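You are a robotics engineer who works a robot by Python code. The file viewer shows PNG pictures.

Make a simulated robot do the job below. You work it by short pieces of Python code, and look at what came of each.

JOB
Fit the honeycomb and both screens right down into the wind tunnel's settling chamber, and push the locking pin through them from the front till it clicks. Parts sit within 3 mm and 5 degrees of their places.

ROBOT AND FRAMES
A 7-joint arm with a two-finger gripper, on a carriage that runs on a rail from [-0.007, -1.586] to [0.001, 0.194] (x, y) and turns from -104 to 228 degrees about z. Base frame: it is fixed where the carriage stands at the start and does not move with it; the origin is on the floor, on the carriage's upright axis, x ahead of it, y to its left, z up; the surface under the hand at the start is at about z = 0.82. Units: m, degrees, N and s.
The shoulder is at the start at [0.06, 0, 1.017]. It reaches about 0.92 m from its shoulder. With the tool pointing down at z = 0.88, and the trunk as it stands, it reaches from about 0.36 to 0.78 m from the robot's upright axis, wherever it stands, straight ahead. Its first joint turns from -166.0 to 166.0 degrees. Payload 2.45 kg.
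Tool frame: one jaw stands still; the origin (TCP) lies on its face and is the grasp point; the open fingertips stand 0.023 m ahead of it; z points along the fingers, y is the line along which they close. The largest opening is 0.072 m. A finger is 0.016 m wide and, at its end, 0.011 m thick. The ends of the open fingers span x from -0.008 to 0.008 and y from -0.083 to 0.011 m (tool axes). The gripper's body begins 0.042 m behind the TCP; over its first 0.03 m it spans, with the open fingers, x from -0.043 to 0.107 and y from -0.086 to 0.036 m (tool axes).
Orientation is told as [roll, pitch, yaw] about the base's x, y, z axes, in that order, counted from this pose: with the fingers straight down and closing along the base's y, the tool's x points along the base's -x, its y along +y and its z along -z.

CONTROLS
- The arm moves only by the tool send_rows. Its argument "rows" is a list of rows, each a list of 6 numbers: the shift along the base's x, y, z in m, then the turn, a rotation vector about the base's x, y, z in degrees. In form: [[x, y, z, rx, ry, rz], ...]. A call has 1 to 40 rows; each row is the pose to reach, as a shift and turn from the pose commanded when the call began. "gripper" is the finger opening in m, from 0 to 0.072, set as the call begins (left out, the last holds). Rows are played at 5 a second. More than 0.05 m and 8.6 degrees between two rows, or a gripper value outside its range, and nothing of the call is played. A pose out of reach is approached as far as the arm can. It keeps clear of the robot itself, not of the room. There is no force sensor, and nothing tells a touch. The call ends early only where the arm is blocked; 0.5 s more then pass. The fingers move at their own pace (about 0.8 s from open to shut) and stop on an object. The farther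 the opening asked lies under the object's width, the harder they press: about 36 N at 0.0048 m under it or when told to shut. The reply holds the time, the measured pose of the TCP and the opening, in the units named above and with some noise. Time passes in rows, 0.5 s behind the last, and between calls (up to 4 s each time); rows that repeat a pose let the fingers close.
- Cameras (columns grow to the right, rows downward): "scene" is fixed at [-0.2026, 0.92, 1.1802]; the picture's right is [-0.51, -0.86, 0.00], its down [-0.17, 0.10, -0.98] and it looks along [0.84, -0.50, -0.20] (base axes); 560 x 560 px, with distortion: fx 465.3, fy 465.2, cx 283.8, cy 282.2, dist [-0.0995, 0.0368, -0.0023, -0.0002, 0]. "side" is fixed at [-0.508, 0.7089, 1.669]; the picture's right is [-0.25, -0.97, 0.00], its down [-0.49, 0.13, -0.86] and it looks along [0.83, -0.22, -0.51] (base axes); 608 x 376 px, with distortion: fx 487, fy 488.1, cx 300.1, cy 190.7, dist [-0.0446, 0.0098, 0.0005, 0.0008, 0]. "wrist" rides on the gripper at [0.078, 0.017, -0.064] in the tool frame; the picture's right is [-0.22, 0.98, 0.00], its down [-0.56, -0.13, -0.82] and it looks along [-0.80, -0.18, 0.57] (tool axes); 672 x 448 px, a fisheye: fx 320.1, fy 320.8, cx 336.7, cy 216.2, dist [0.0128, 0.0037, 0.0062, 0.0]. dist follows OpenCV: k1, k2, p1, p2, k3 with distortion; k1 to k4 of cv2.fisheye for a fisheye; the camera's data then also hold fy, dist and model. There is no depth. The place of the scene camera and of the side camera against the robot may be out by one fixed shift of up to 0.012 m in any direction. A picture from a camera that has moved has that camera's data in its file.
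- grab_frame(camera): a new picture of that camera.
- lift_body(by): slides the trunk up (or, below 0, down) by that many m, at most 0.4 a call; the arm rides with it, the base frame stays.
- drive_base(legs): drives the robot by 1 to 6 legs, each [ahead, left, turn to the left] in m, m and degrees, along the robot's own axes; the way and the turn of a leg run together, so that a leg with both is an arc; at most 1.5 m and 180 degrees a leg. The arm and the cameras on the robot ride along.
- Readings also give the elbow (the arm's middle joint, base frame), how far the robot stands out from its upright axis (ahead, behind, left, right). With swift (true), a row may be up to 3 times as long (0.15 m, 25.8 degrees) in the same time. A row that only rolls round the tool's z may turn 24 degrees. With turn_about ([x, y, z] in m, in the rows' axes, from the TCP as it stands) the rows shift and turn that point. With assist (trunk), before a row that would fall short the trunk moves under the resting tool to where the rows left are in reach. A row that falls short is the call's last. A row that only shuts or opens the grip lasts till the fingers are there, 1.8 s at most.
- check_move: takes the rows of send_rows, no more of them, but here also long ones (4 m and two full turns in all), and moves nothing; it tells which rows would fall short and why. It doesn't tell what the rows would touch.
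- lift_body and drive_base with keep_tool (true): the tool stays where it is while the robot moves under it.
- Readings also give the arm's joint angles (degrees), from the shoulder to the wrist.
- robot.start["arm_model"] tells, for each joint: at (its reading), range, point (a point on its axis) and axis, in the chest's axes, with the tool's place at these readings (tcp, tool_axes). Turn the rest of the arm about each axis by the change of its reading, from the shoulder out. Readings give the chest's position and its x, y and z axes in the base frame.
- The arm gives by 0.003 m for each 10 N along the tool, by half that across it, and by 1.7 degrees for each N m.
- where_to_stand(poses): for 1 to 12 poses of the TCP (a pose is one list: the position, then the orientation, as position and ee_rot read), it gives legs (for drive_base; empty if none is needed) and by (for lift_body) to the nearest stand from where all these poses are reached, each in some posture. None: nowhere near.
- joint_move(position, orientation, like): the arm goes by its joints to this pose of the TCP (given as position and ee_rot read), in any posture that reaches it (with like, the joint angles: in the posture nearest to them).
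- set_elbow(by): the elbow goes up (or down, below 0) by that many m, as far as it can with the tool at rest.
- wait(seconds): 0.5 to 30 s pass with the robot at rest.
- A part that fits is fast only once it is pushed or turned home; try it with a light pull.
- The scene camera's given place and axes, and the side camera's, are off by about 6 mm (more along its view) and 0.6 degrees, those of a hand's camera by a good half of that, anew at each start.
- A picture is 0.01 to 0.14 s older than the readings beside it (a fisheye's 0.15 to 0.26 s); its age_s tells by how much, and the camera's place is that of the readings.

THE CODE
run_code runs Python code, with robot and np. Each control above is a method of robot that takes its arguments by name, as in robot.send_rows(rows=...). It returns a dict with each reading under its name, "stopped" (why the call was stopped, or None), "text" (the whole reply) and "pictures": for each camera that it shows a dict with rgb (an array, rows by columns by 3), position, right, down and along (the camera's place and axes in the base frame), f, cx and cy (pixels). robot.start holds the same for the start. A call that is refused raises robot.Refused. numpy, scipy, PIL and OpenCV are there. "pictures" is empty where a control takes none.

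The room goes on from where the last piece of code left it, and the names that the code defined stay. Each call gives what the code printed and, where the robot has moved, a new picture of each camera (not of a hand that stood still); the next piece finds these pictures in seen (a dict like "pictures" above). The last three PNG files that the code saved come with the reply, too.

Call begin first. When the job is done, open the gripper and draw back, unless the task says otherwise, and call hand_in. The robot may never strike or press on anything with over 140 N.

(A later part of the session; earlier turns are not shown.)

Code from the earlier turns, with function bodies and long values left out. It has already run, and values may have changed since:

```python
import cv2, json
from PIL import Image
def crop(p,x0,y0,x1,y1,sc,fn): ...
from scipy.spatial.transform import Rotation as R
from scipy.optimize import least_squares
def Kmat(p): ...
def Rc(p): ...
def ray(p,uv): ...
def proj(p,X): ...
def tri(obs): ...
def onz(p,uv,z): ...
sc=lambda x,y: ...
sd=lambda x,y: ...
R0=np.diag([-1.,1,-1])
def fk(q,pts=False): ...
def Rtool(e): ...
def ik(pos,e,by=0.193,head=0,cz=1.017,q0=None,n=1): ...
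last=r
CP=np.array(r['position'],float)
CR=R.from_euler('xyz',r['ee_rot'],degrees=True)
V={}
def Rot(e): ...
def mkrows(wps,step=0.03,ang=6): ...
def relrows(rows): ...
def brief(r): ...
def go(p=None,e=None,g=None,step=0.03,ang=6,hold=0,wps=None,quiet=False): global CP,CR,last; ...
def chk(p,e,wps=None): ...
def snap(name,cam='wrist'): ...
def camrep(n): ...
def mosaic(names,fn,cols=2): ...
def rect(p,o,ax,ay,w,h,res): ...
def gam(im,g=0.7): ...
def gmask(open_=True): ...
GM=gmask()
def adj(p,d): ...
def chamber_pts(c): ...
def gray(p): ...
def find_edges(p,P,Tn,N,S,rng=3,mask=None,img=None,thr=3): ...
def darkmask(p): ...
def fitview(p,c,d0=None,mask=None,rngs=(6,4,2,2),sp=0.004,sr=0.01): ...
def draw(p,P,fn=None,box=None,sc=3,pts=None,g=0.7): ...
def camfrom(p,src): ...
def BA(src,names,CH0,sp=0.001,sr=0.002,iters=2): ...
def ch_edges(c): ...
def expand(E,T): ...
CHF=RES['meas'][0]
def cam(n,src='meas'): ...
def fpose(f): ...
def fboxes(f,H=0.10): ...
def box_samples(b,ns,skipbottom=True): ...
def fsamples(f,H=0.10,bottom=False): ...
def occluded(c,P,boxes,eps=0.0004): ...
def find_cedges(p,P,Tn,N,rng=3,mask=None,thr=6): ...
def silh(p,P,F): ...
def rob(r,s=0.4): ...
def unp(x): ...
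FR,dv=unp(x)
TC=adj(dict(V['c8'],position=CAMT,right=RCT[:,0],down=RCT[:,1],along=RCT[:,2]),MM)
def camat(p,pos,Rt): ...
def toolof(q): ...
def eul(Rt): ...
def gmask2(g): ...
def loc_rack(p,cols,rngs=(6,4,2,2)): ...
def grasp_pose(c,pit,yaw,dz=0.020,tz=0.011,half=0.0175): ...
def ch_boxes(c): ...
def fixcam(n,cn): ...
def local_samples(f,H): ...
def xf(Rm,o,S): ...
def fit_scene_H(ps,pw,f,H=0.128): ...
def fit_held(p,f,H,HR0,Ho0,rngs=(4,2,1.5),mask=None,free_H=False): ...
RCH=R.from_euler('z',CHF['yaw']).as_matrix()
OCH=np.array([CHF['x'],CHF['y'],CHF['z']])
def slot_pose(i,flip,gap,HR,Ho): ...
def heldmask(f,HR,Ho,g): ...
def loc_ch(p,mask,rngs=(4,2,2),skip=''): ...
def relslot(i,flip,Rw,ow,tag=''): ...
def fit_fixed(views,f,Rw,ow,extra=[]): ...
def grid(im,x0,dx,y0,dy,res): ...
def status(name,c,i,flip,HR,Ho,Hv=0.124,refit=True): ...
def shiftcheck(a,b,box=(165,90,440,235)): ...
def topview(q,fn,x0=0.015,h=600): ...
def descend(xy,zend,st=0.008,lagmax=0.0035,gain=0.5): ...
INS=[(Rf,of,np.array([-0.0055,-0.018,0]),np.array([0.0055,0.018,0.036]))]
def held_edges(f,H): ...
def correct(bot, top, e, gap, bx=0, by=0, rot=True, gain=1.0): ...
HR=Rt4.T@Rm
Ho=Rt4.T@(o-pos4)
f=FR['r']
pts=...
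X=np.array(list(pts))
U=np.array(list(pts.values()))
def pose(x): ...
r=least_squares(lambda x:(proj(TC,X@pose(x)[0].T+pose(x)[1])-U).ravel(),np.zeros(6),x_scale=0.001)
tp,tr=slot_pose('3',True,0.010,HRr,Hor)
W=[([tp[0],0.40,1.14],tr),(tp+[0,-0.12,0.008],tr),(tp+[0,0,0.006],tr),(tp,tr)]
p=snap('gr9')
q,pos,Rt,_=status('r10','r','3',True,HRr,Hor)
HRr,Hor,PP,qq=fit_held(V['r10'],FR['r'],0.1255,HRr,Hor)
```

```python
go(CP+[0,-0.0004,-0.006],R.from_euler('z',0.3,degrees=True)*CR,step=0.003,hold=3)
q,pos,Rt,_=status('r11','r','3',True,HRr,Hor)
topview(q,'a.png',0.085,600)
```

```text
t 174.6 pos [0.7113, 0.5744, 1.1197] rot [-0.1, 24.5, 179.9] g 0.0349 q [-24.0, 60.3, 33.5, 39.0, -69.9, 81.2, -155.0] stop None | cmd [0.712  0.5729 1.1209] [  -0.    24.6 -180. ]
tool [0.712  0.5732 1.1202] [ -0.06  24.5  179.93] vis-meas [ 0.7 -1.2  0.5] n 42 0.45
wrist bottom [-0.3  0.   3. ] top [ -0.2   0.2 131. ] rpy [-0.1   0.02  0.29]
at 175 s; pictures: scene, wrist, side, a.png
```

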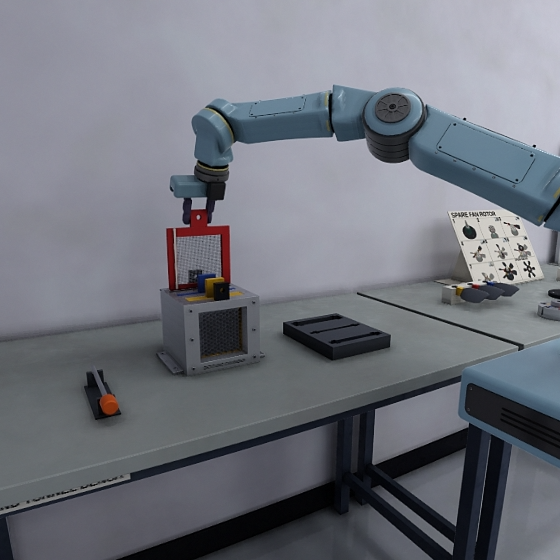

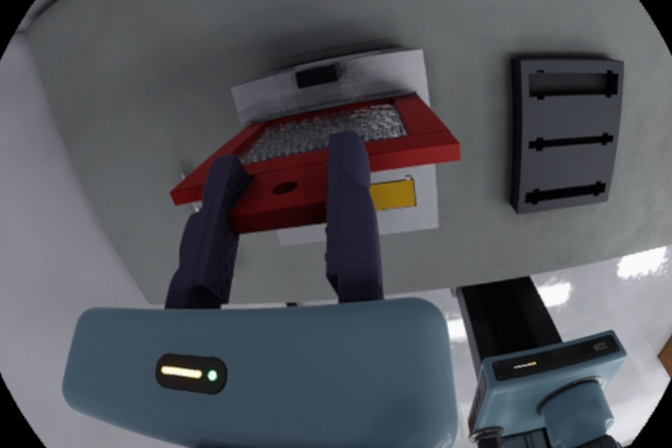

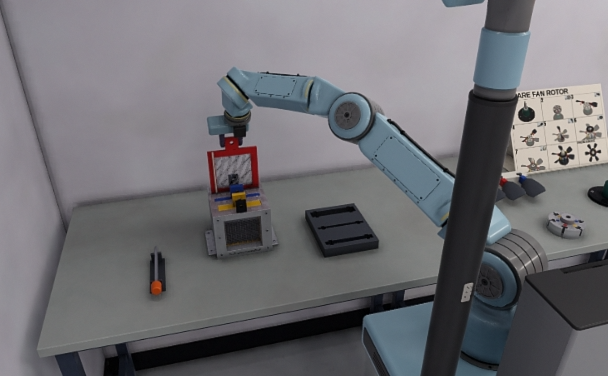

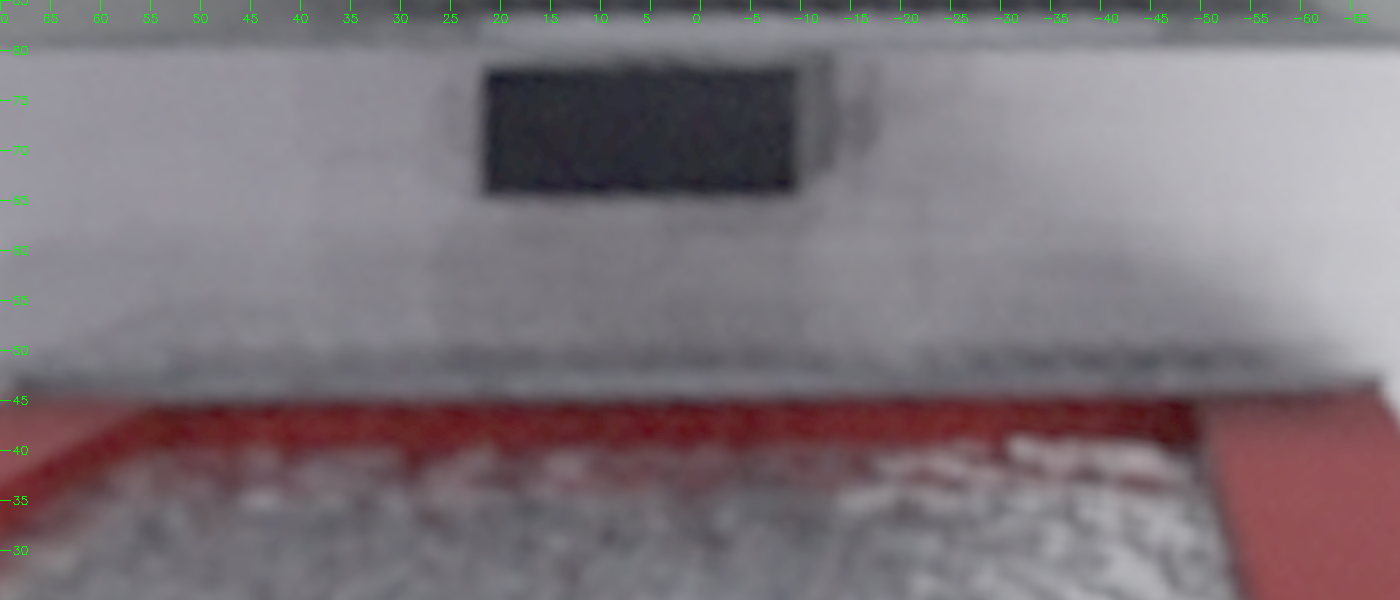

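```python
go(CP+[0.0005,0,0],R.from_euler('z',-0.15,degrees=True)*CR)
go(CP+[0,0,-0.007],CR,step=0.0015,hold=2)
q,pos,Rt,_=status('r12','r','3',True,HRr,Hor)
topview(q,'a.png',0.085,600)
```

```text
t 174.9 pos [0.7113, 0.5743, 1.1197] rot [-0.1, 24.5, 179.9] g 0.0349 q [-24.0, 60.3, 33.5, 39.0, -69.9, 81.2, -155.0] stop None | cmd [0.7125 0.5729 1.1209] [ -0.   24.6 179.9]
t 176.4 pos [0.713, 0.574, 1.1137] rot [-0.2, 24.5, 180.0] g 0.0349 q [-23.9, 60.7, 33.4, 39.5, -69.8, 80.4, -154.3] stop None | cmd [0.7125 0.5729 1.1139] [ -0.   24.6 179.9]
tool [0.7125 0.5733 1.1133] [ -0.14  24.46 179.9 ] vis-meas [-0.5 -0.7 -0.4] n 43 0.43
wrist bottom [ 0.1  0.4 -3.8] top [  0.3   0.4 124.2] rpy [-0.03  0.07  0.29]
at 176 s; pictures: scene, wrist, side, a.png
```

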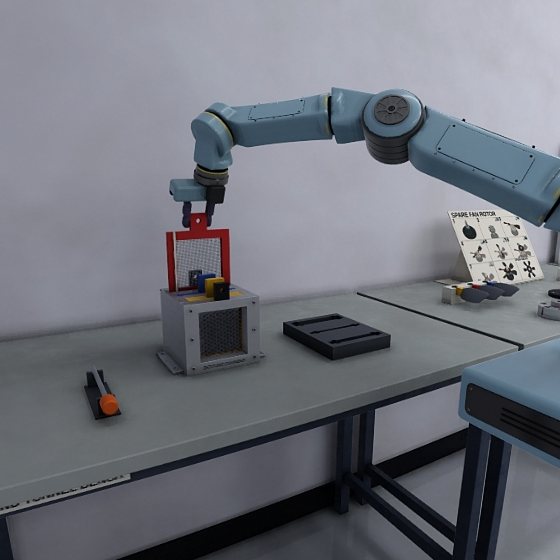

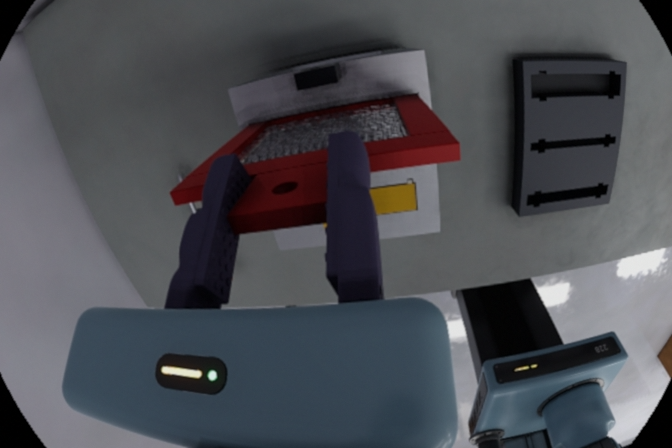

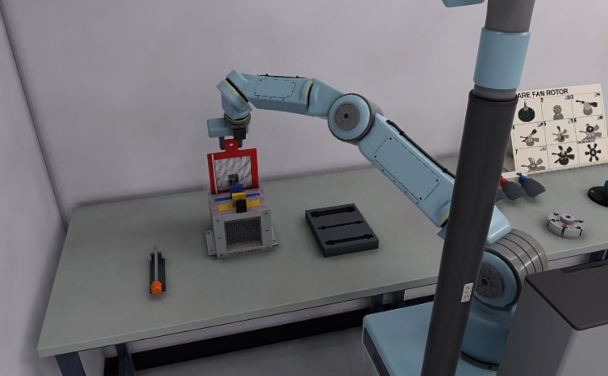

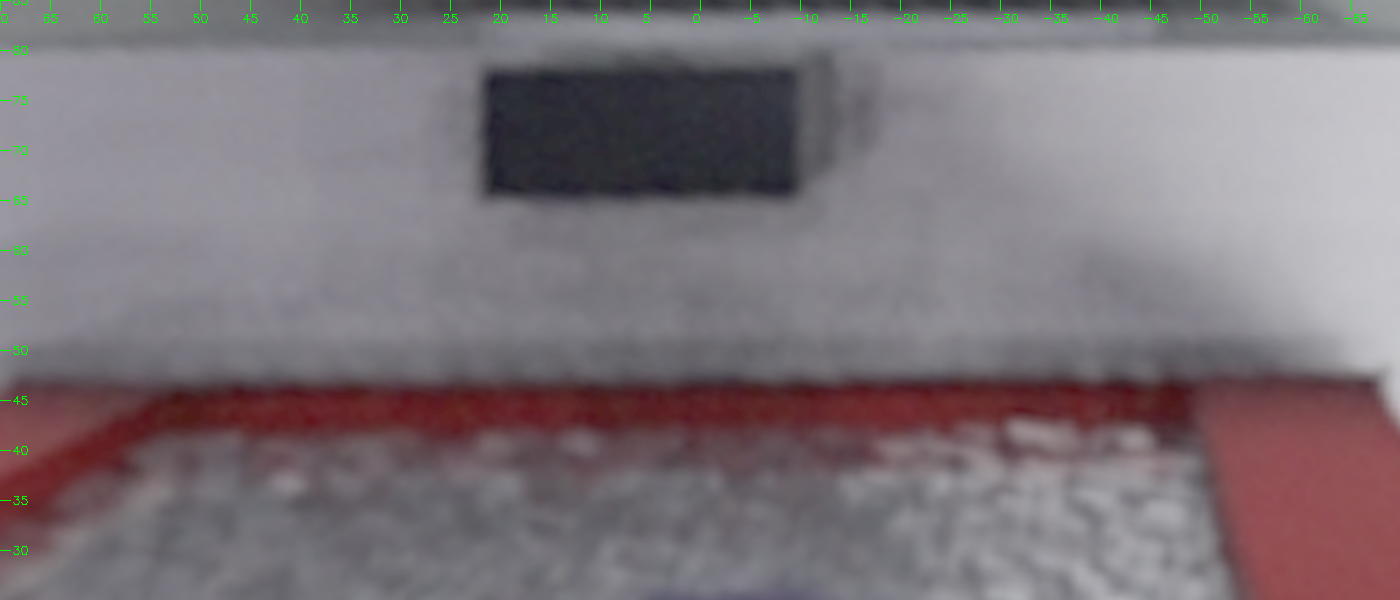

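```python
go(CP,R.from_euler('z',-0.15,degrees=True)*CR,quiet=True)
if descend([0.7127,0.5736],0.996,gain=0.3): descend([0.7127,0.5736],0.983,st=0.003,lagmax=0.0022,gain=0.3)
q,pos,Rt,_=status('r17','r','3',True,HRr,Hor)
topview(q,'a.png',0.085,800)
crop(gam(snap('t','scene')['rgb']),150,230,280,380,7,'b.png')
```

```text
[0.7129 0.5744 1.1056] [0.0, 24.6, 179.4] cmd [0.7125 0.5728 1.1059] lag -0.3 0.035
[0.7129 0.5748 1.0969] [-0.2, 24.6, 179.4] cmd [0.7124 0.5726 1.0979] lag -1.0 0.035
[0.7123 0.5725 1.0891] [-0.1, 24.6, 179.4] cmd [0.7123 0.5722 1.0899] lag -0.8 0.035
[0.7131 0.5736 1.0815] [-0.1, 24.3, 179.4] cmd [0.7125 0.5726 1.0819] lag -0.4 0.035
[0.7136 0.5725 1.0731] [-0.1, 24.3, 179.4] cmd [0.7123 0.5726 1.0739] lag -0.8 0.035
[0.7127 0.5731 1.0641] [-0.1, 24.3, 179.4] cmd [0.7121 0.5729 1.0659] lag -1.8 0.035
[0.7123 0.5745 1.0571] [0.0, 24.6, 179.4] cmd [0.7121 0.5731 1.0579] lag -0.8 0.035
[0.7127 0.5737 1.0493] [-0.1, 24.5, 179.4] cmd [0.7122 0.5728 1.0499] lag -0.6 0.035
[0.7127 0.5736 1.0431] [-0.1, 24.5, 179.4] cmd [0.7122 0.5728 1.0419] lag 1.2 0.035
[0.7145 0.5733 1.0338] [-0.2, 24.4, 179.4] cmd [0.7122 0.5728 1.0339] lag -0.1 0.035
[0.7124 0.5744 1.0249] [0.0, 24.6, 179.5] cmd [0.7116 0.5728 1.0259] lag -1.0 0.035
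[0.7127 0.5728 1.0179] [-0.1, 24.4, 179.5] cmd [0.7117 0.5726 1.0179] lag 0.0 0.035
[0.7129 0.5749 1.0097] [0.0, 24.4, 179.5] cmd [0.7117 0.5728 1.0099] lag -0.2 0.035
[0.7113 0.5736 1.0017] [-0.1, 24.4, 179.5] cmd [0.7117 0.5725 1.0019] lag -0.2 0.035
[0.7118 0.5746 0.9967] [-0.1, 24.4, 179.4] cmd [0.7121 0.5725 0.996 ] lag 0.7 0.035
[0.7118 0.5732 0.9941] [-0.2, 24.4, 179.5] cmd [0.7124 0.5722 0.993 ] lag 1.1 0.035
[0.7135 0.5741 0.9906] [0.0, 24.4, 179.6] cmd [0.7126 0.5723 0.99  ] lag 0.6 0.035
[0.7131 0.574  0.9901] [-0.1, 24.5, 179.5] cmd [0.7124 0.5721 0.987 ] lag 3.1 0.035
STOP
tool [0.7128 0.5734 0.9897] [  0.03  24.52 179.48] vis-meas [-0.3 -0.6 -0.4] n 52 0.46
wrist bottom [   0.8    0.  -127.4] top [0.8 0.4 0.6] rpy [-0.18  0.   -0.19]
at 193 s; pictures: scene, wrist, side, a.png, b.png
```

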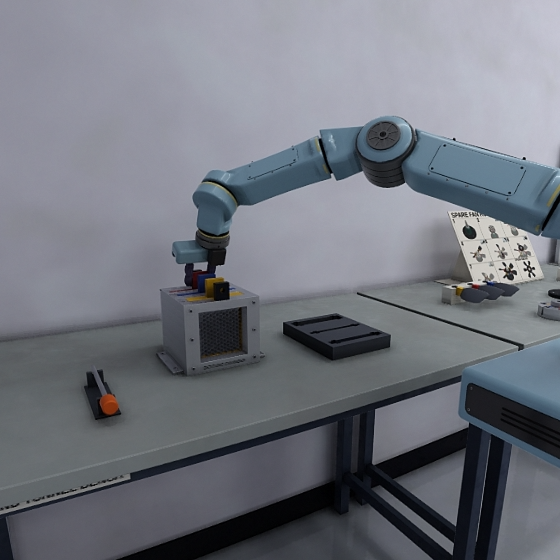

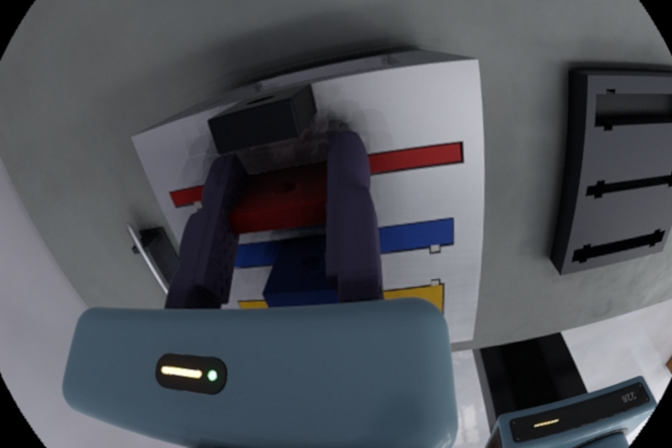

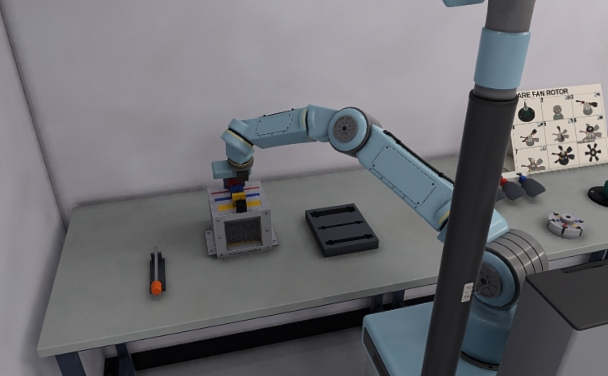

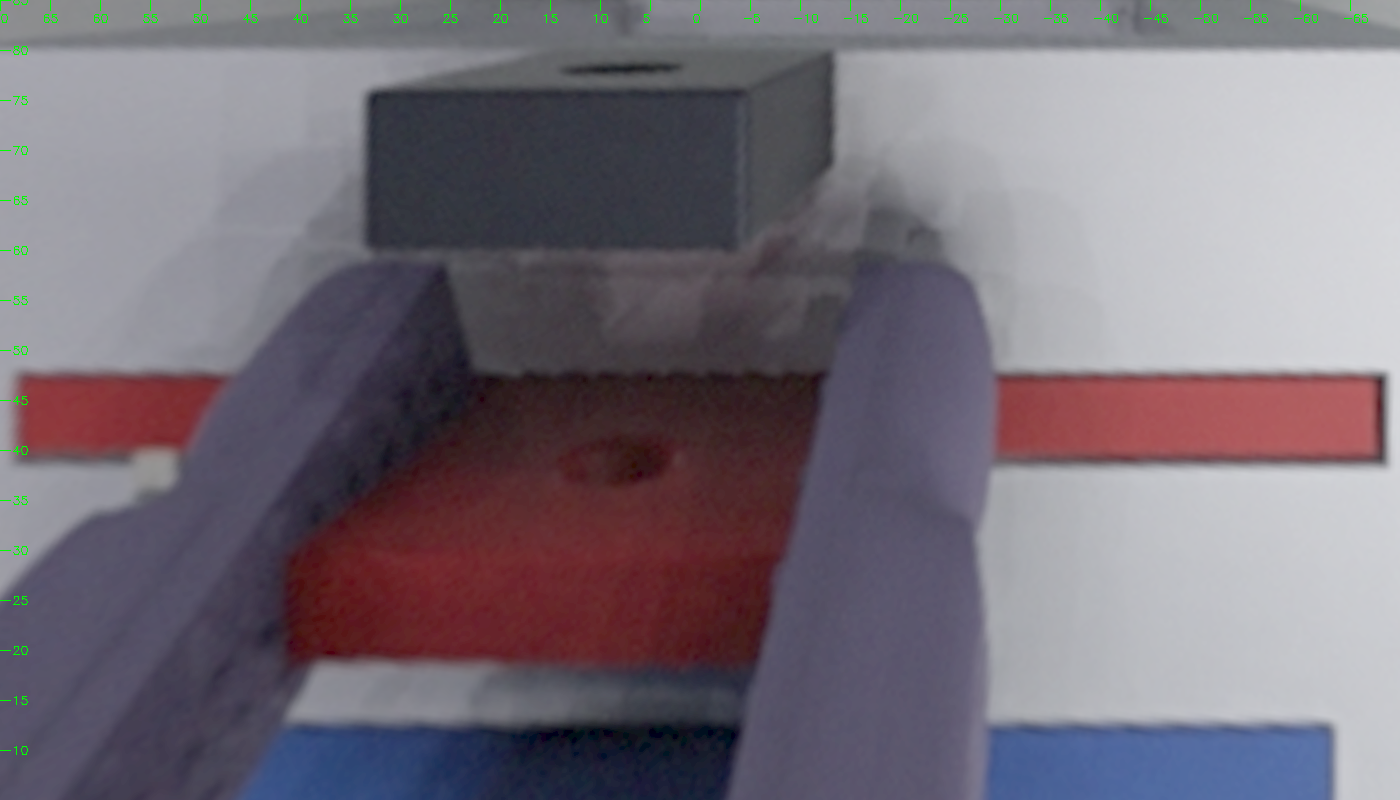

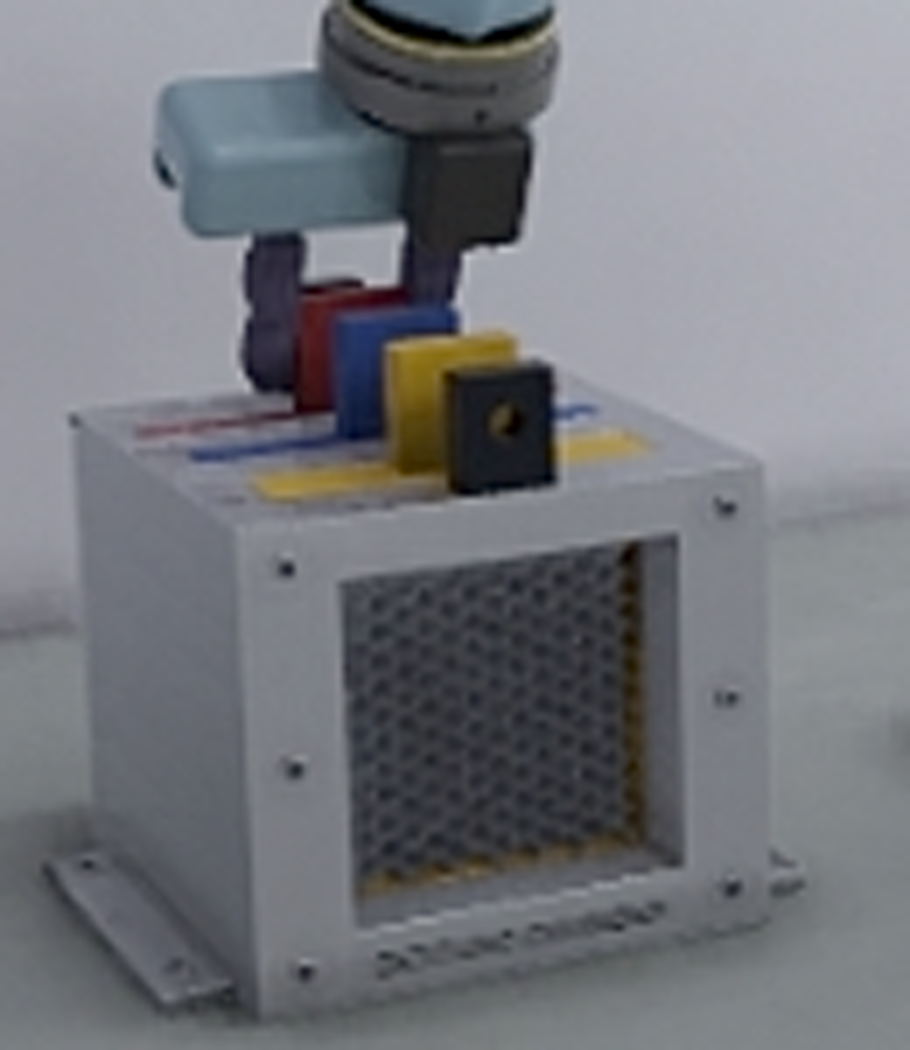

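```python
go(CP+[0,0,0.003],CR)
go(g=0.052,hold=3)
go(CP+[0,-0.004,0],CR)
go(CP+[-0.01,0,0.085],CR,step=0.015,hold=1);p=snap('r18')
INS.append((RCH,OCH+RCH@np.array([CHF['x3'],0,0]),np.array([-0.004,-0.018,0]),np.array([0.004,0.018,0.036])))
go([0.62,0.56,1.09],[0,10,90],ang=7,g=0.072)
go([0.52,0.56,1.07],[0,0,0],ang=7)
go([0.52,0.555,1.02],[0,0,0],hold=3);snap('h1')
go([0.50,0.61,1.00],[0,0,0],hold=3);snap('h2')
mosaic(['r18','h1','h2'],'a.png')
```

```text
t 192.9 pos [0.7131, 0.574, 0.9902] rot [0.0, 24.5, 179.5] g 0.035 q [-21.6, 66.6, 33.8, 50.5, -72.8, 65.4, -138.6] stop None | cmd [0.7124 0.5721 0.99  ] [ -0.   24.6 179.7]
t 194.1 pos [0.7132, 0.5738, 0.9906] rot [0.0, 24.5, 179.4] g 0.0523 q [-21.6, 66.6, 33.8, 50.4, -72.8, 65.4, -138.6] stop None | cmd [0.7124 0.5721 0.99  ] [ -0.   24.6 179.7]
t 194.7 pos [0.715, 0.5702, 0.9908] rot [0.0, 24.5, 179.4] g 0.0523 q [-21.2, 66.3, 33.8, 50.9, -72.7, 65.1, -138.6] stop None | cmd [0.7124 0.5681 0.99  ] [ -0.   24.6 179.7]
t 197.0 pos [0.7043, 0.5682, 1.074] rot [0.0, 24.5, 179.4] g 0.0523 q [-21.6, 59.8, 33.8, 49.6, -70.1, 72.6, -145.1] stop None | cmd [0.7024 0.5681 1.075 ] [ -0.   24.6 179.7]
t 200.0 pos [0.6205, 0.5605, 1.0905] rot [0.1, 9.8, 89.7] g 0.0719 q [-28.3, 58.6, 22.9, 42.9, -60.6, 106.9, -79.5] stop None | cmd [0.62 0.56 1.09] [-0. 10. 90.]
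t 203.0 pos [0.5212, 0.5598, 1.0691] rot [0.2, 0.2, -0.4] g 0.0719 q [-27.0, 41.8, 20.2, 80.8, -34.6, 70.6, 30.7] stop None | cmd [0.52 0.56 1.07] [-0.  0.  0.]
t 204.1 pos [0.5201, 0.556, 1.0179] rot [0.2, 0.1, -0.2] g 0.0719 q [-26.9, 45.1, 19.4, 84.1, -33.6, 62.7, 34.0] stop None | cmd [0.52  0.555 1.02 ] [0. 0. 0.]
t 205.4 pos [0.5018, 0.6102, 0.9993] rot [0.2, 0.1, -0.2] g 0.0719 q [-33.2, 48.9, 18.4, 79.6, -34.0, 63.4, 38.4] stop None | cmd [0.5  0.61 1.  ] [0. 0. 0.]
at 205 s; pictures: scene, wrist, side, a.png
```

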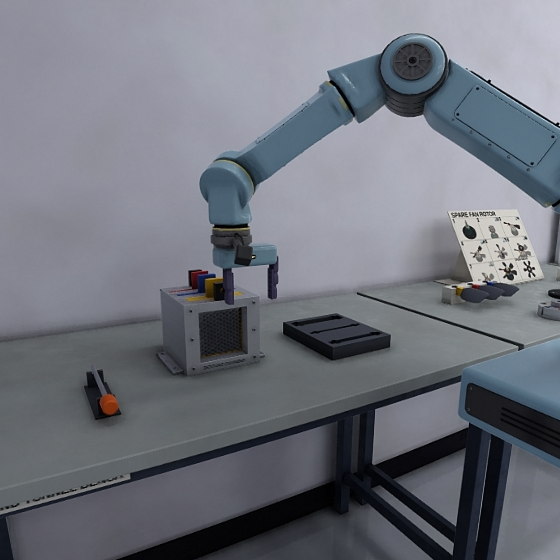

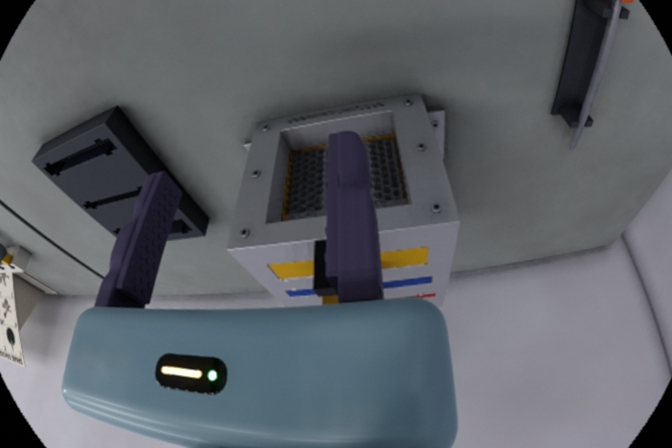

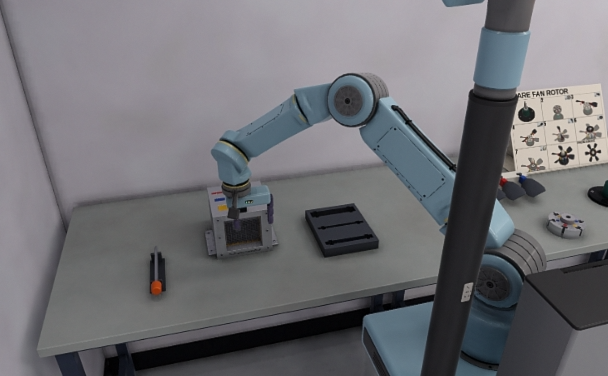

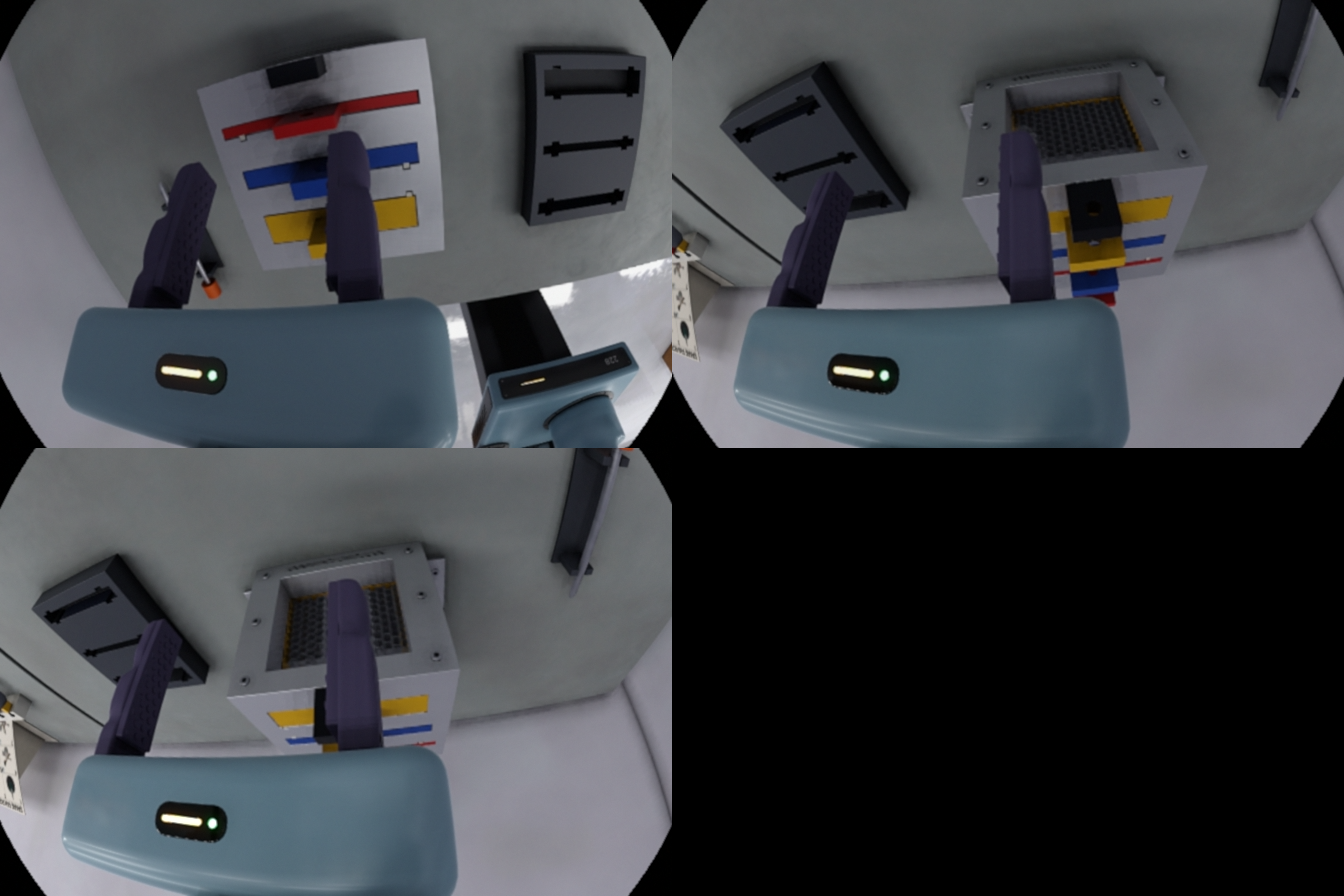

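```python
W=[([0.47,0.72,1.0],[0,15,0]),([0.46,0.77,0.96],[0,15,0])]
chk(None,None,W+[([0.46,0.83,0.96],[0,0,0]),([0.46,0.83,0.87],[0,0,0])])
go(wps=W,hold=3);snap('p1')
go([0.50,0.72,0.96],[0,10,70],hold=3,ang=7);snap('p2')
go([0.42,0.78,0.94],[0,10,0],hold=3,ang=7);snap('p3')
go([0.42,0.84,0.95],[0,5,-10],hold=3,ang=7);snap('p4')
mosaic(['p1','p2','p3','p4'],'a.png')
```

```text
would fall short: row 6, 7, 8, 9 (row 6: the arm is stretched; short by 0.018 m and 4.0 degrees; no clear posture reaches the last pose from here; it does with the tool turned by [21.0, -21.0, 0.0] degrees about the base axes; with assist the robot looks for a place from which the rows are in reach)
t 207.5 pos [0.459, 0.7711, 0.9588] rot [0.0, 15.1, -0.3] g 0.0719 q [-49.6, 78.2, 18.4, 21.7, -40.7, 108.9, 20.4] stop None | cmd [0.46 0.77 0.96] [ 0. 15.  0.]
t 210.4 pos [0.5003, 0.7214, 0.9595] rot [0.1, 9.9, 69.9] g 0.0719 q [-46.0, 72.0, 19.9, 35.3, -53.2, 101.6, -43.5] stop None | cmd [0.5  0.72 0.96] [-0. 10. 70.]
t 213.1 pos [0.4191, 0.7804, 0.94] rot [0.0, 10.0, -0.2] g 0.0719 q [-51.1, 69.8, 17.1, 43.6, -33.2, 86.8, 35.2] stop None | cmd [0.42 0.78 0.94] [ 0. 10.  0.]
!! t: 214.3
position: [0.4188, 0.8218, 0.947]
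ee_rot: [0.1, 6.6, -6.9]
grip_width: 0.0719
joint angles: [-59.3, 81.4, -1.9, 12.5, -26.5, 107.6, 31.0]
elbow: [0.2704, 0.5382, 1.1099]
out of reach, approached as far as the arm can: row 3 (row 3: the arm is stretched; short by 0.02 m and 3.0 degrees)
joints allow a turn about the tool's z of: [140.0, -210.0]
trunk travel left (down, up): [-0.585, 0.005]
robot x, y, heading: [-0.0013, 0.1928, -0.0]
stands out: [0.494, 0.228, 0.691, 1.987]
chest position: [0.0017, 0.1913, 1.0885]
chest axes: [[1.0, -0.0033, 0.0001], [0.0033, 1.0, 0.0002], [-0.0001, -0.0002, 1.0]]
t 214.3 pos [0.4188, 0.8218, 0.947] rot [0.1, 6.6, -6.9] g 0.0719 q [-59.3, 81.4, -1.9, 12.5, -26.5, 107.6, 31.0] stop None | cmd [0.42 0.84 0.95] [  0.   5. -10.]
at 214 s; pictures: scene, wrist, side, a.png
```

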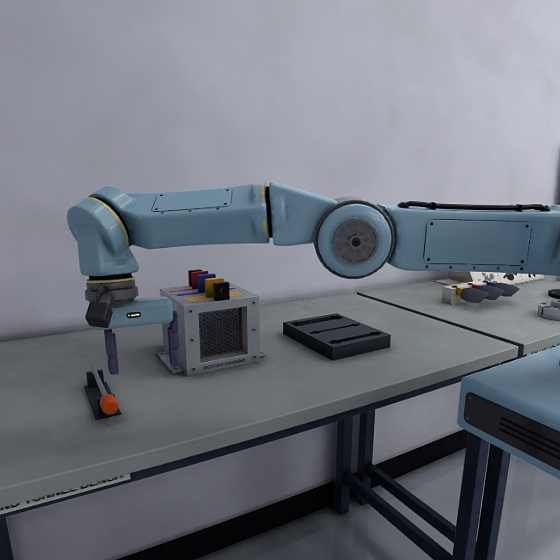

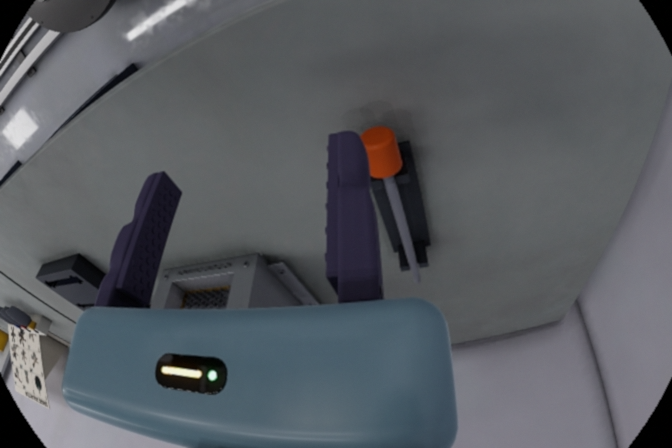

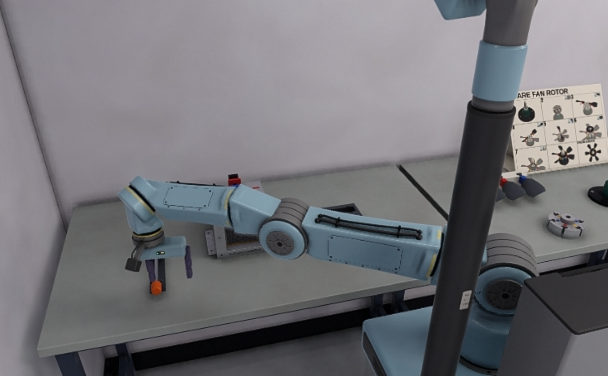

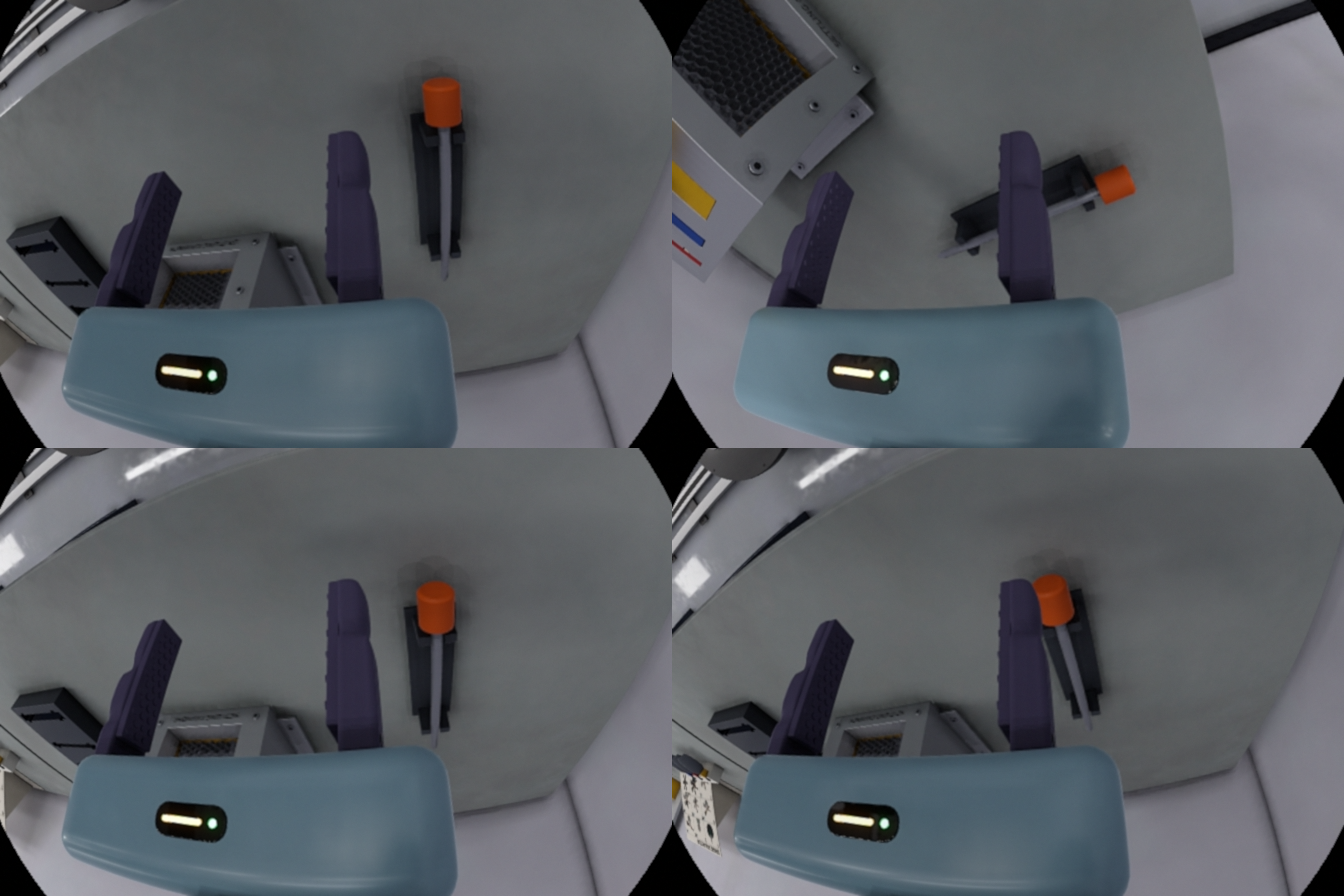

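```python
CP=np.array(last['position']);CR=Rot(last['ee_rot'])
go([0.42,0.76,0.97],[0,0,0],hold=3)
tip,_r=tri([(cam('p1'),(445,280)),(cam('p2'),(269,256)),(cam('p3'),(436,300)),(cam('p4'),(419,283)),(cam('h2'),(573,149))]);print(tip,_r)
kn,_r=tri([(cam('p1'),(442,103)),(cam('p2'),(444,184)),(cam('p3'),(436,160)),(cam('p4'),(381,152))]);print(kn,_r)
a=cv2.resize(gam(V['p1']['rgb'][60:300,390:490]),None,fx=4,fy=4,interpolation=cv2.INTER_CUBIC)
b=cv2.resize(gam(V['p2']['rgb'][60:300,250:480]),None,fx=4,fy=4,interpolation=cv2.INTER_CUBIC)
Image.fromarray(np.hstack([a,b])).save('a.png')
```

```text
t 215.8 pos [0.4192, 0.7606, 0.9703] rot [-0.2, 0.0, -0.3] g 0.0719 q [-57.8, 59.1, 0.7, 58.3, -21.4, 74.0, 38.0] stop None | cmd [0.42 0.76 0.97] [ 0.  0. -0.]
[0.6516 0.8317 0.8531] [1.6, 1.6, 1.2, 2.0, 1.1]
[0.4755 0.8314 0.8525] [0.8, 0.4, 0.3, 1.4]
at 216 s; pictures: scene, wrist, side, a.png
```

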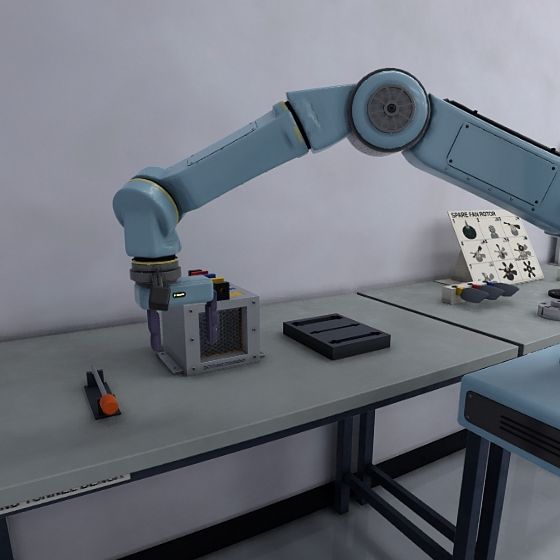

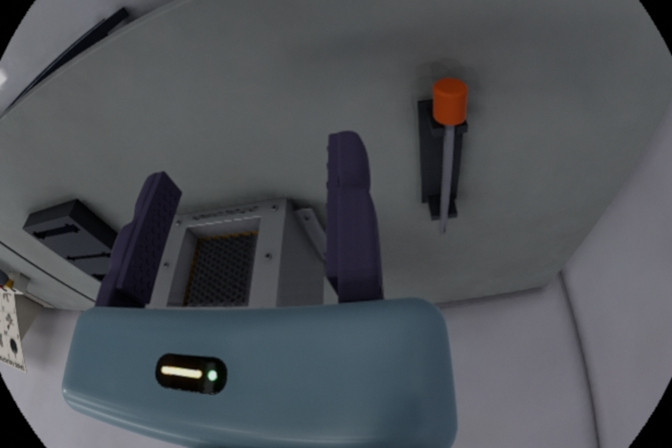

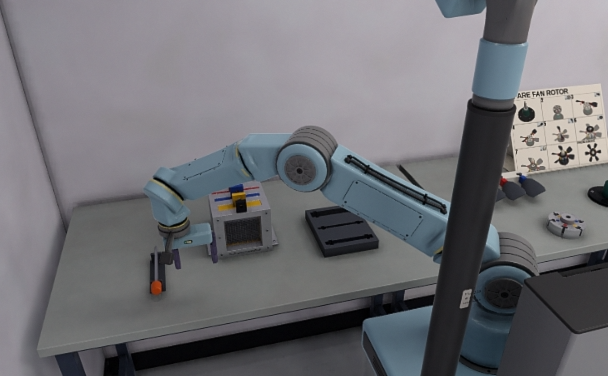

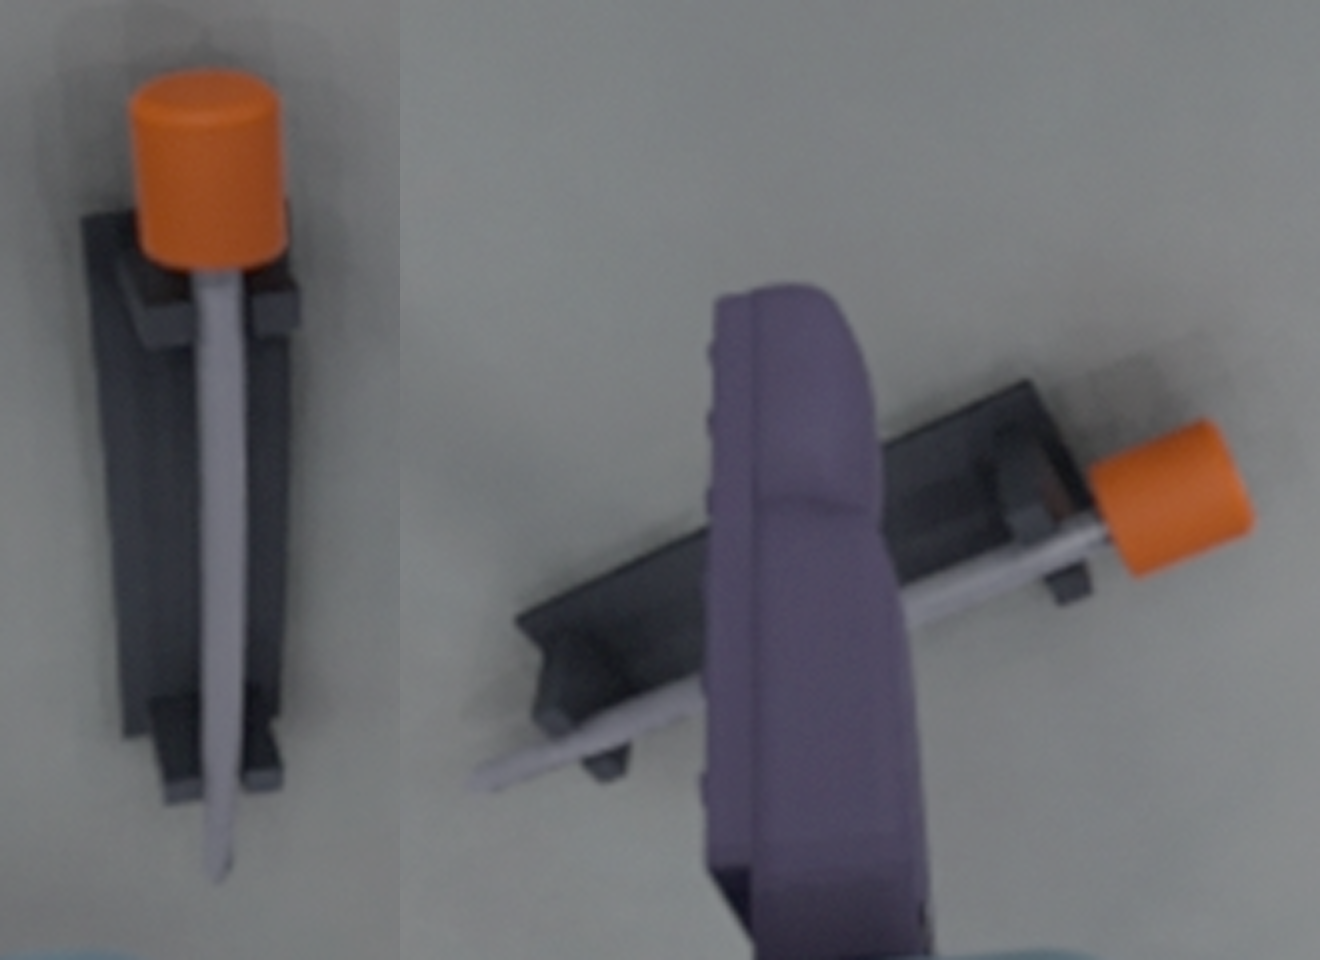

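```python
def cyl_sil(c,A,u,s0,s1,r,n):
    ss=np.linspace(s0,s1,n);w=c-A;w=w-u*(w@u);D_=np.linalg.norm(w);w/=D_;v=np.cross(u,w)
    ca=r/D_;sa=np.sqrt(1-ca*ca);P=[];N=[]
    for sg in(-1,1):
        nn=w*ca+sg*v*sa;P.append(A+ss[:,None]*u+r*nn);N.append(P[-1]+nn*0.001)
    P=np.vstack(P);return P,P+u*0.001,np.vstack(N)
def circ_sil(c,A,u,s,r,far,n=7):
    w=c-A;w=w-u*(w@u);w/=np.linalg.norm(w);v=np.cross(u,w);a=np.linspace(-0.9,0.9,n);sg=-1 if far else 1
    P=A+u*s+r*(sg*np.cos(a)[:,None]*w+np.sin(a)[:,None]*v);T=-sg*np.sin(a)[:,None]*w+np.cos(a)[:,None]*v
    return P,P+T*0.001,P+u*0.001
def pin_samples(c,x,rod=(0.025,0.155)):
    A=x[:3];u=np.array([1,x[3],x[4]]);u/=np.linalg.norm(u);rk,rr,L=x[5:8]   # A = knob's front (rod side) centre
    L_=[cyl_sil(c,A,u,-L+0.005,-0.003,rk,6),cyl_sil(c,A,u,rod[0],rod[1],rr,20)]
    cs=(c-A)@u
    L_.append(circ_sil(c,A,u,0,rk,cs>0,7)); L_.append(circ_sil(c,A,u,-L,rk-0.0012,cs<-L,7))
    return [np.vstack(z) for z in zip(*L_)]
snap('p5');pn=['p1','p2','p3','p4','p5']
x=np.r_[0.4885,0.8314,0.8525,0,0,0.012,0.004,0.026,np.zeros(6*len(pn))]
for rng in (4,3,2,2):
    ob={}
    for n,d in zip(pn,x[8:].reshape(-1,6)):
        q=adj(cam(n),d);S=pin_samples(q['position'],x);ob[n]=find_cedges(q,*S,rng,GM,thr=8)
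    def fn(x):
        out=[]
        for n,d in zip(pn,x[8:].reshape(-1,6)):
            q=adj(cam(n),d);P=pin_samples(q['position'],x)[0];e,nn,ok=ob[n];out.append(rob(np.sum((proj(q,P[ok])-e[ok])*nn[ok],1),0.2*rng))
        return np.concatenate(out+[(x[8:].reshape(-1,6)/np.r_[[0.0008]*3,[0.002]*3]).ravel()])
    x=least_squares(fn,x,x_scale=0.001,max_nfev=15).x
PIN=x[:8].copy();print(PIN*1000)
qs={n:adj(cam(n),d) for n,d in zip(pn,x[8:].reshape(-1,6))}
print(tri([(qs['p1'],(390+218.5/4-.5,60+884/4-.5)),(qs['p2'],(250+(466-400)/4-.5,60+785/4-.5))]))
draw(qs['p1'],pin_samples(qs['p1']['position'],x)[0],'a.png',(390,60,490,300),4);
for e in ([0,0,0],[10,-10,0],[15,0,0],[15,-15,0],[20,-15,0],[15,-20,0]):
    for z in (0.86,0.92):
        Rt=Rtool(e);P=np.array([0.4755,0.8314,z-0.0075])+Rt@[0,0.012,-0.010]
        print(e,z,ik(P,e,by=0.191,cz=1.09,q0=last['joint angles']),ik(P,e,by=0.191,cz=1.02,q0=last['joint angles']))
```

```text
[488.0387 830.9519 851.9208  -5.3006   3.8465  11.751    4.092   25.5576]
(array([0.6539, 0.8306, 0.8512]), [0.4, 0.4])
[0, 0, 0] 0.86 (np.float64(34.5), array([-58.,  88.,  -0.,  12., -27.,  91.,  31.])) (np.float64(33.6), array([-58.,  83.,  -0.,  12., -30.,  98.,  28.]))
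[0, 0, 0] 0.92 (np.float64(33.4), array([-58.,  84.,  -0.,  12., -29.,  97.,  28.])) (np.float64(37.2), array([-58.,  78.,  -0.,  12., -32., 104.,  25.]))
[10, -10, 0] 0.86 (np.float64(0.0), array([-58.,  82.,  -0.,  26., -22.,  68.,  40.])) (np.float64(0.0), array([-59.,  76.,  -1.,  28., -23.,  74.,  38.]))
[10, -10, 0] 0.92 (np.float64(0.0), array([-59.,  77.,  -1.,  28., -23.,  72.,  38.])) (np.float64(0.0), array([-59.,  74.,  -2.,  22., -25.,  84.,  34.]))
[15, 0, 0] 0.86 (np.float64(0.0), array([-55.,  86.,   5.,  19., -17.,  75.,  32.])) (np.float64(0.0), array([-55.,  79.,   5.,  22., -18.,  80.,  31.]))
[15, 0, 0] 0.92 (np.float64(0.0), array([-55.,  79.,   5.,  22., -18.,  78.,  32.])) (np.float64(1.4), array([-55.,  78.,   5.,  12., -24.,  92.,  28.]))
[15, -15, 0] 0.86 (np.float64(0.0), array([-59.,  75.,  -0.,  44., -19.,  47.,  49.])) (np.float64(0.0), array([-59.,  69.,  -0.,  45., -20.,  53.,  46.]))
[15, -15, 0] 0.92 (np.float64(0.0), array([-59.,  70.,  -0.,  45., -20.,  52.,  46.])) (np.float64(0.0), array([-59.,  65.,  -1.,  43., -21.,  61.,  43.]))
[20, -15, 0] 0.86 (np.float64(0.0), array([-57.,  73.,   2.,  50., -16.,  38.,  49.])) (np.float64(0.0), array([-57.,  66.,   2.,  52., -17.,  44.,  47.]))
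[20, -15, 0] 0.92 (np.float64(0.0), array([-57.,  67.,   2.,  52., -16.,  43.,  47.])) (np.float64(0.0), array([-57.,  62.,   2.,  50., -18.,  50.,  44.]))
[15, -20, 0] 0.86 (np.float64(0.0), array([-61.,  74.,  -4.,  48., -20.,  42.,  54.])) (np.float64(0.0), array([-61.,  68.,  -4.,  49., -21.,  47.,  51.]))
[15, -20, 0] 0.92 (np.float64(0.0), array([-61.,  68.,  -4.,  49., -21.,  46.,  51.])) (np.float64(0.0), array([-61.,  63.,  -3.,  47., -23.,  54.,  48.]))
at 216 s; pictures: a.png
```

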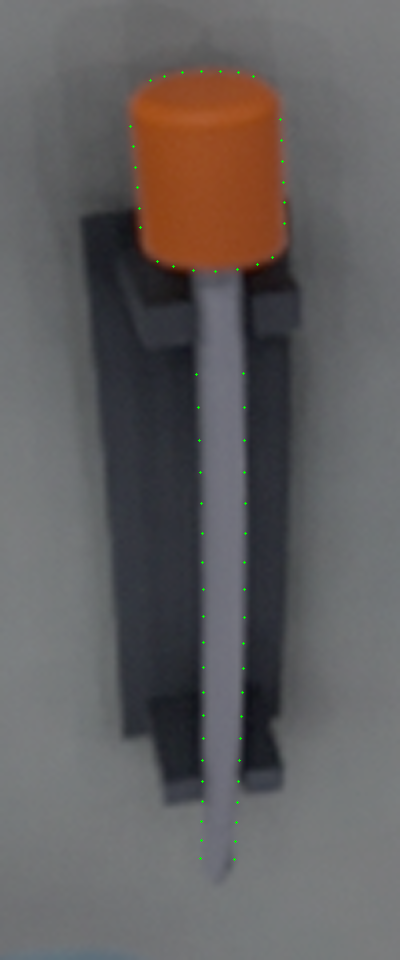

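```python
ge=R.from_euler('z',-0.3,degrees=True)*R.from_euler('x',14,degrees=True)*R.from_euler('y',-14,degrees=True)
Rg=ge.as_matrix()@R0
KC=PIN[:3]-np.array([0.0135,0,0])
gp=KC+Rg@[0,0.0118,-0.011];print(gp,ge.as_euler('xyz',degrees=True))
pre=gp+Rg@[0,0.005,0]
W=[([0.44,0.79,0.96],ge),(pre+[0,-0.008,0.05],ge)]
chk(None,None,W+[(pre,ge),(gp,ge)])
go(wps=W,g=0.04,step=0.02,hold=3);p=snap('gp1')
def loc_pin(p,rngs=(6,4,2,2)):
    c0=cam(p);d=np.zeros(6);mask=gmask2(p['g'])
    for rng in rngs:
        q=adj(c0,d);S=pin_samples(q['position'],PIN);e,nn,ok=find_cedges(q,*S,rng,mask,thr=8)
        d=least_squares(lambda x:np.r_[rob(np.sum((proj(adj(c0,x),S[0][ok])-e[ok])*nn[ok],1),0.2*rng),x/np.r_[[0.001]*3,[0.002]*3]],d,x_scale=0.001).x
    q=adj(c0,d);pos,Rt=toolof(q)
    print('vision tool',pos,eul(Rt).round(2),'vis-meas',((pos-p['mp'])*1000).round(1),'n',ok.sum(),'knob centre in tool',(Rt.T@(KC-pos)*1000).round(1))
    return q,pos,Rt,S[0][ok]
q,pos,Rt,PP=loc_pin(p);draw(q,PP,'a.png',(180,0,460,260),4);
```

```text
[0.4719 0.8398 0.8651] [ 14.411  -13.576   -3.7518]
every row is in reach
t 218.2 pos [0.4729, 0.8348, 0.9162] rot [14.3, -13.6, -3.8] g 0.0402 q [-59.6, 70.6, -2.4, 44.4, -18.4, 53.8, 49.2] stop None | cmd [0.4719 0.8367 0.9163] [ 14.4 -13.6  -3.8]
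vision tool [0.4737 0.8348 0.917 ] [ 14.3  -13.64  -3.77] vis-meas [ 0.8 -0.   0.8] n 34 knob centre in tool [ 14.3 -19.3  60.6]
at 218 s; pictures: scene, wrist, side, a.png
```

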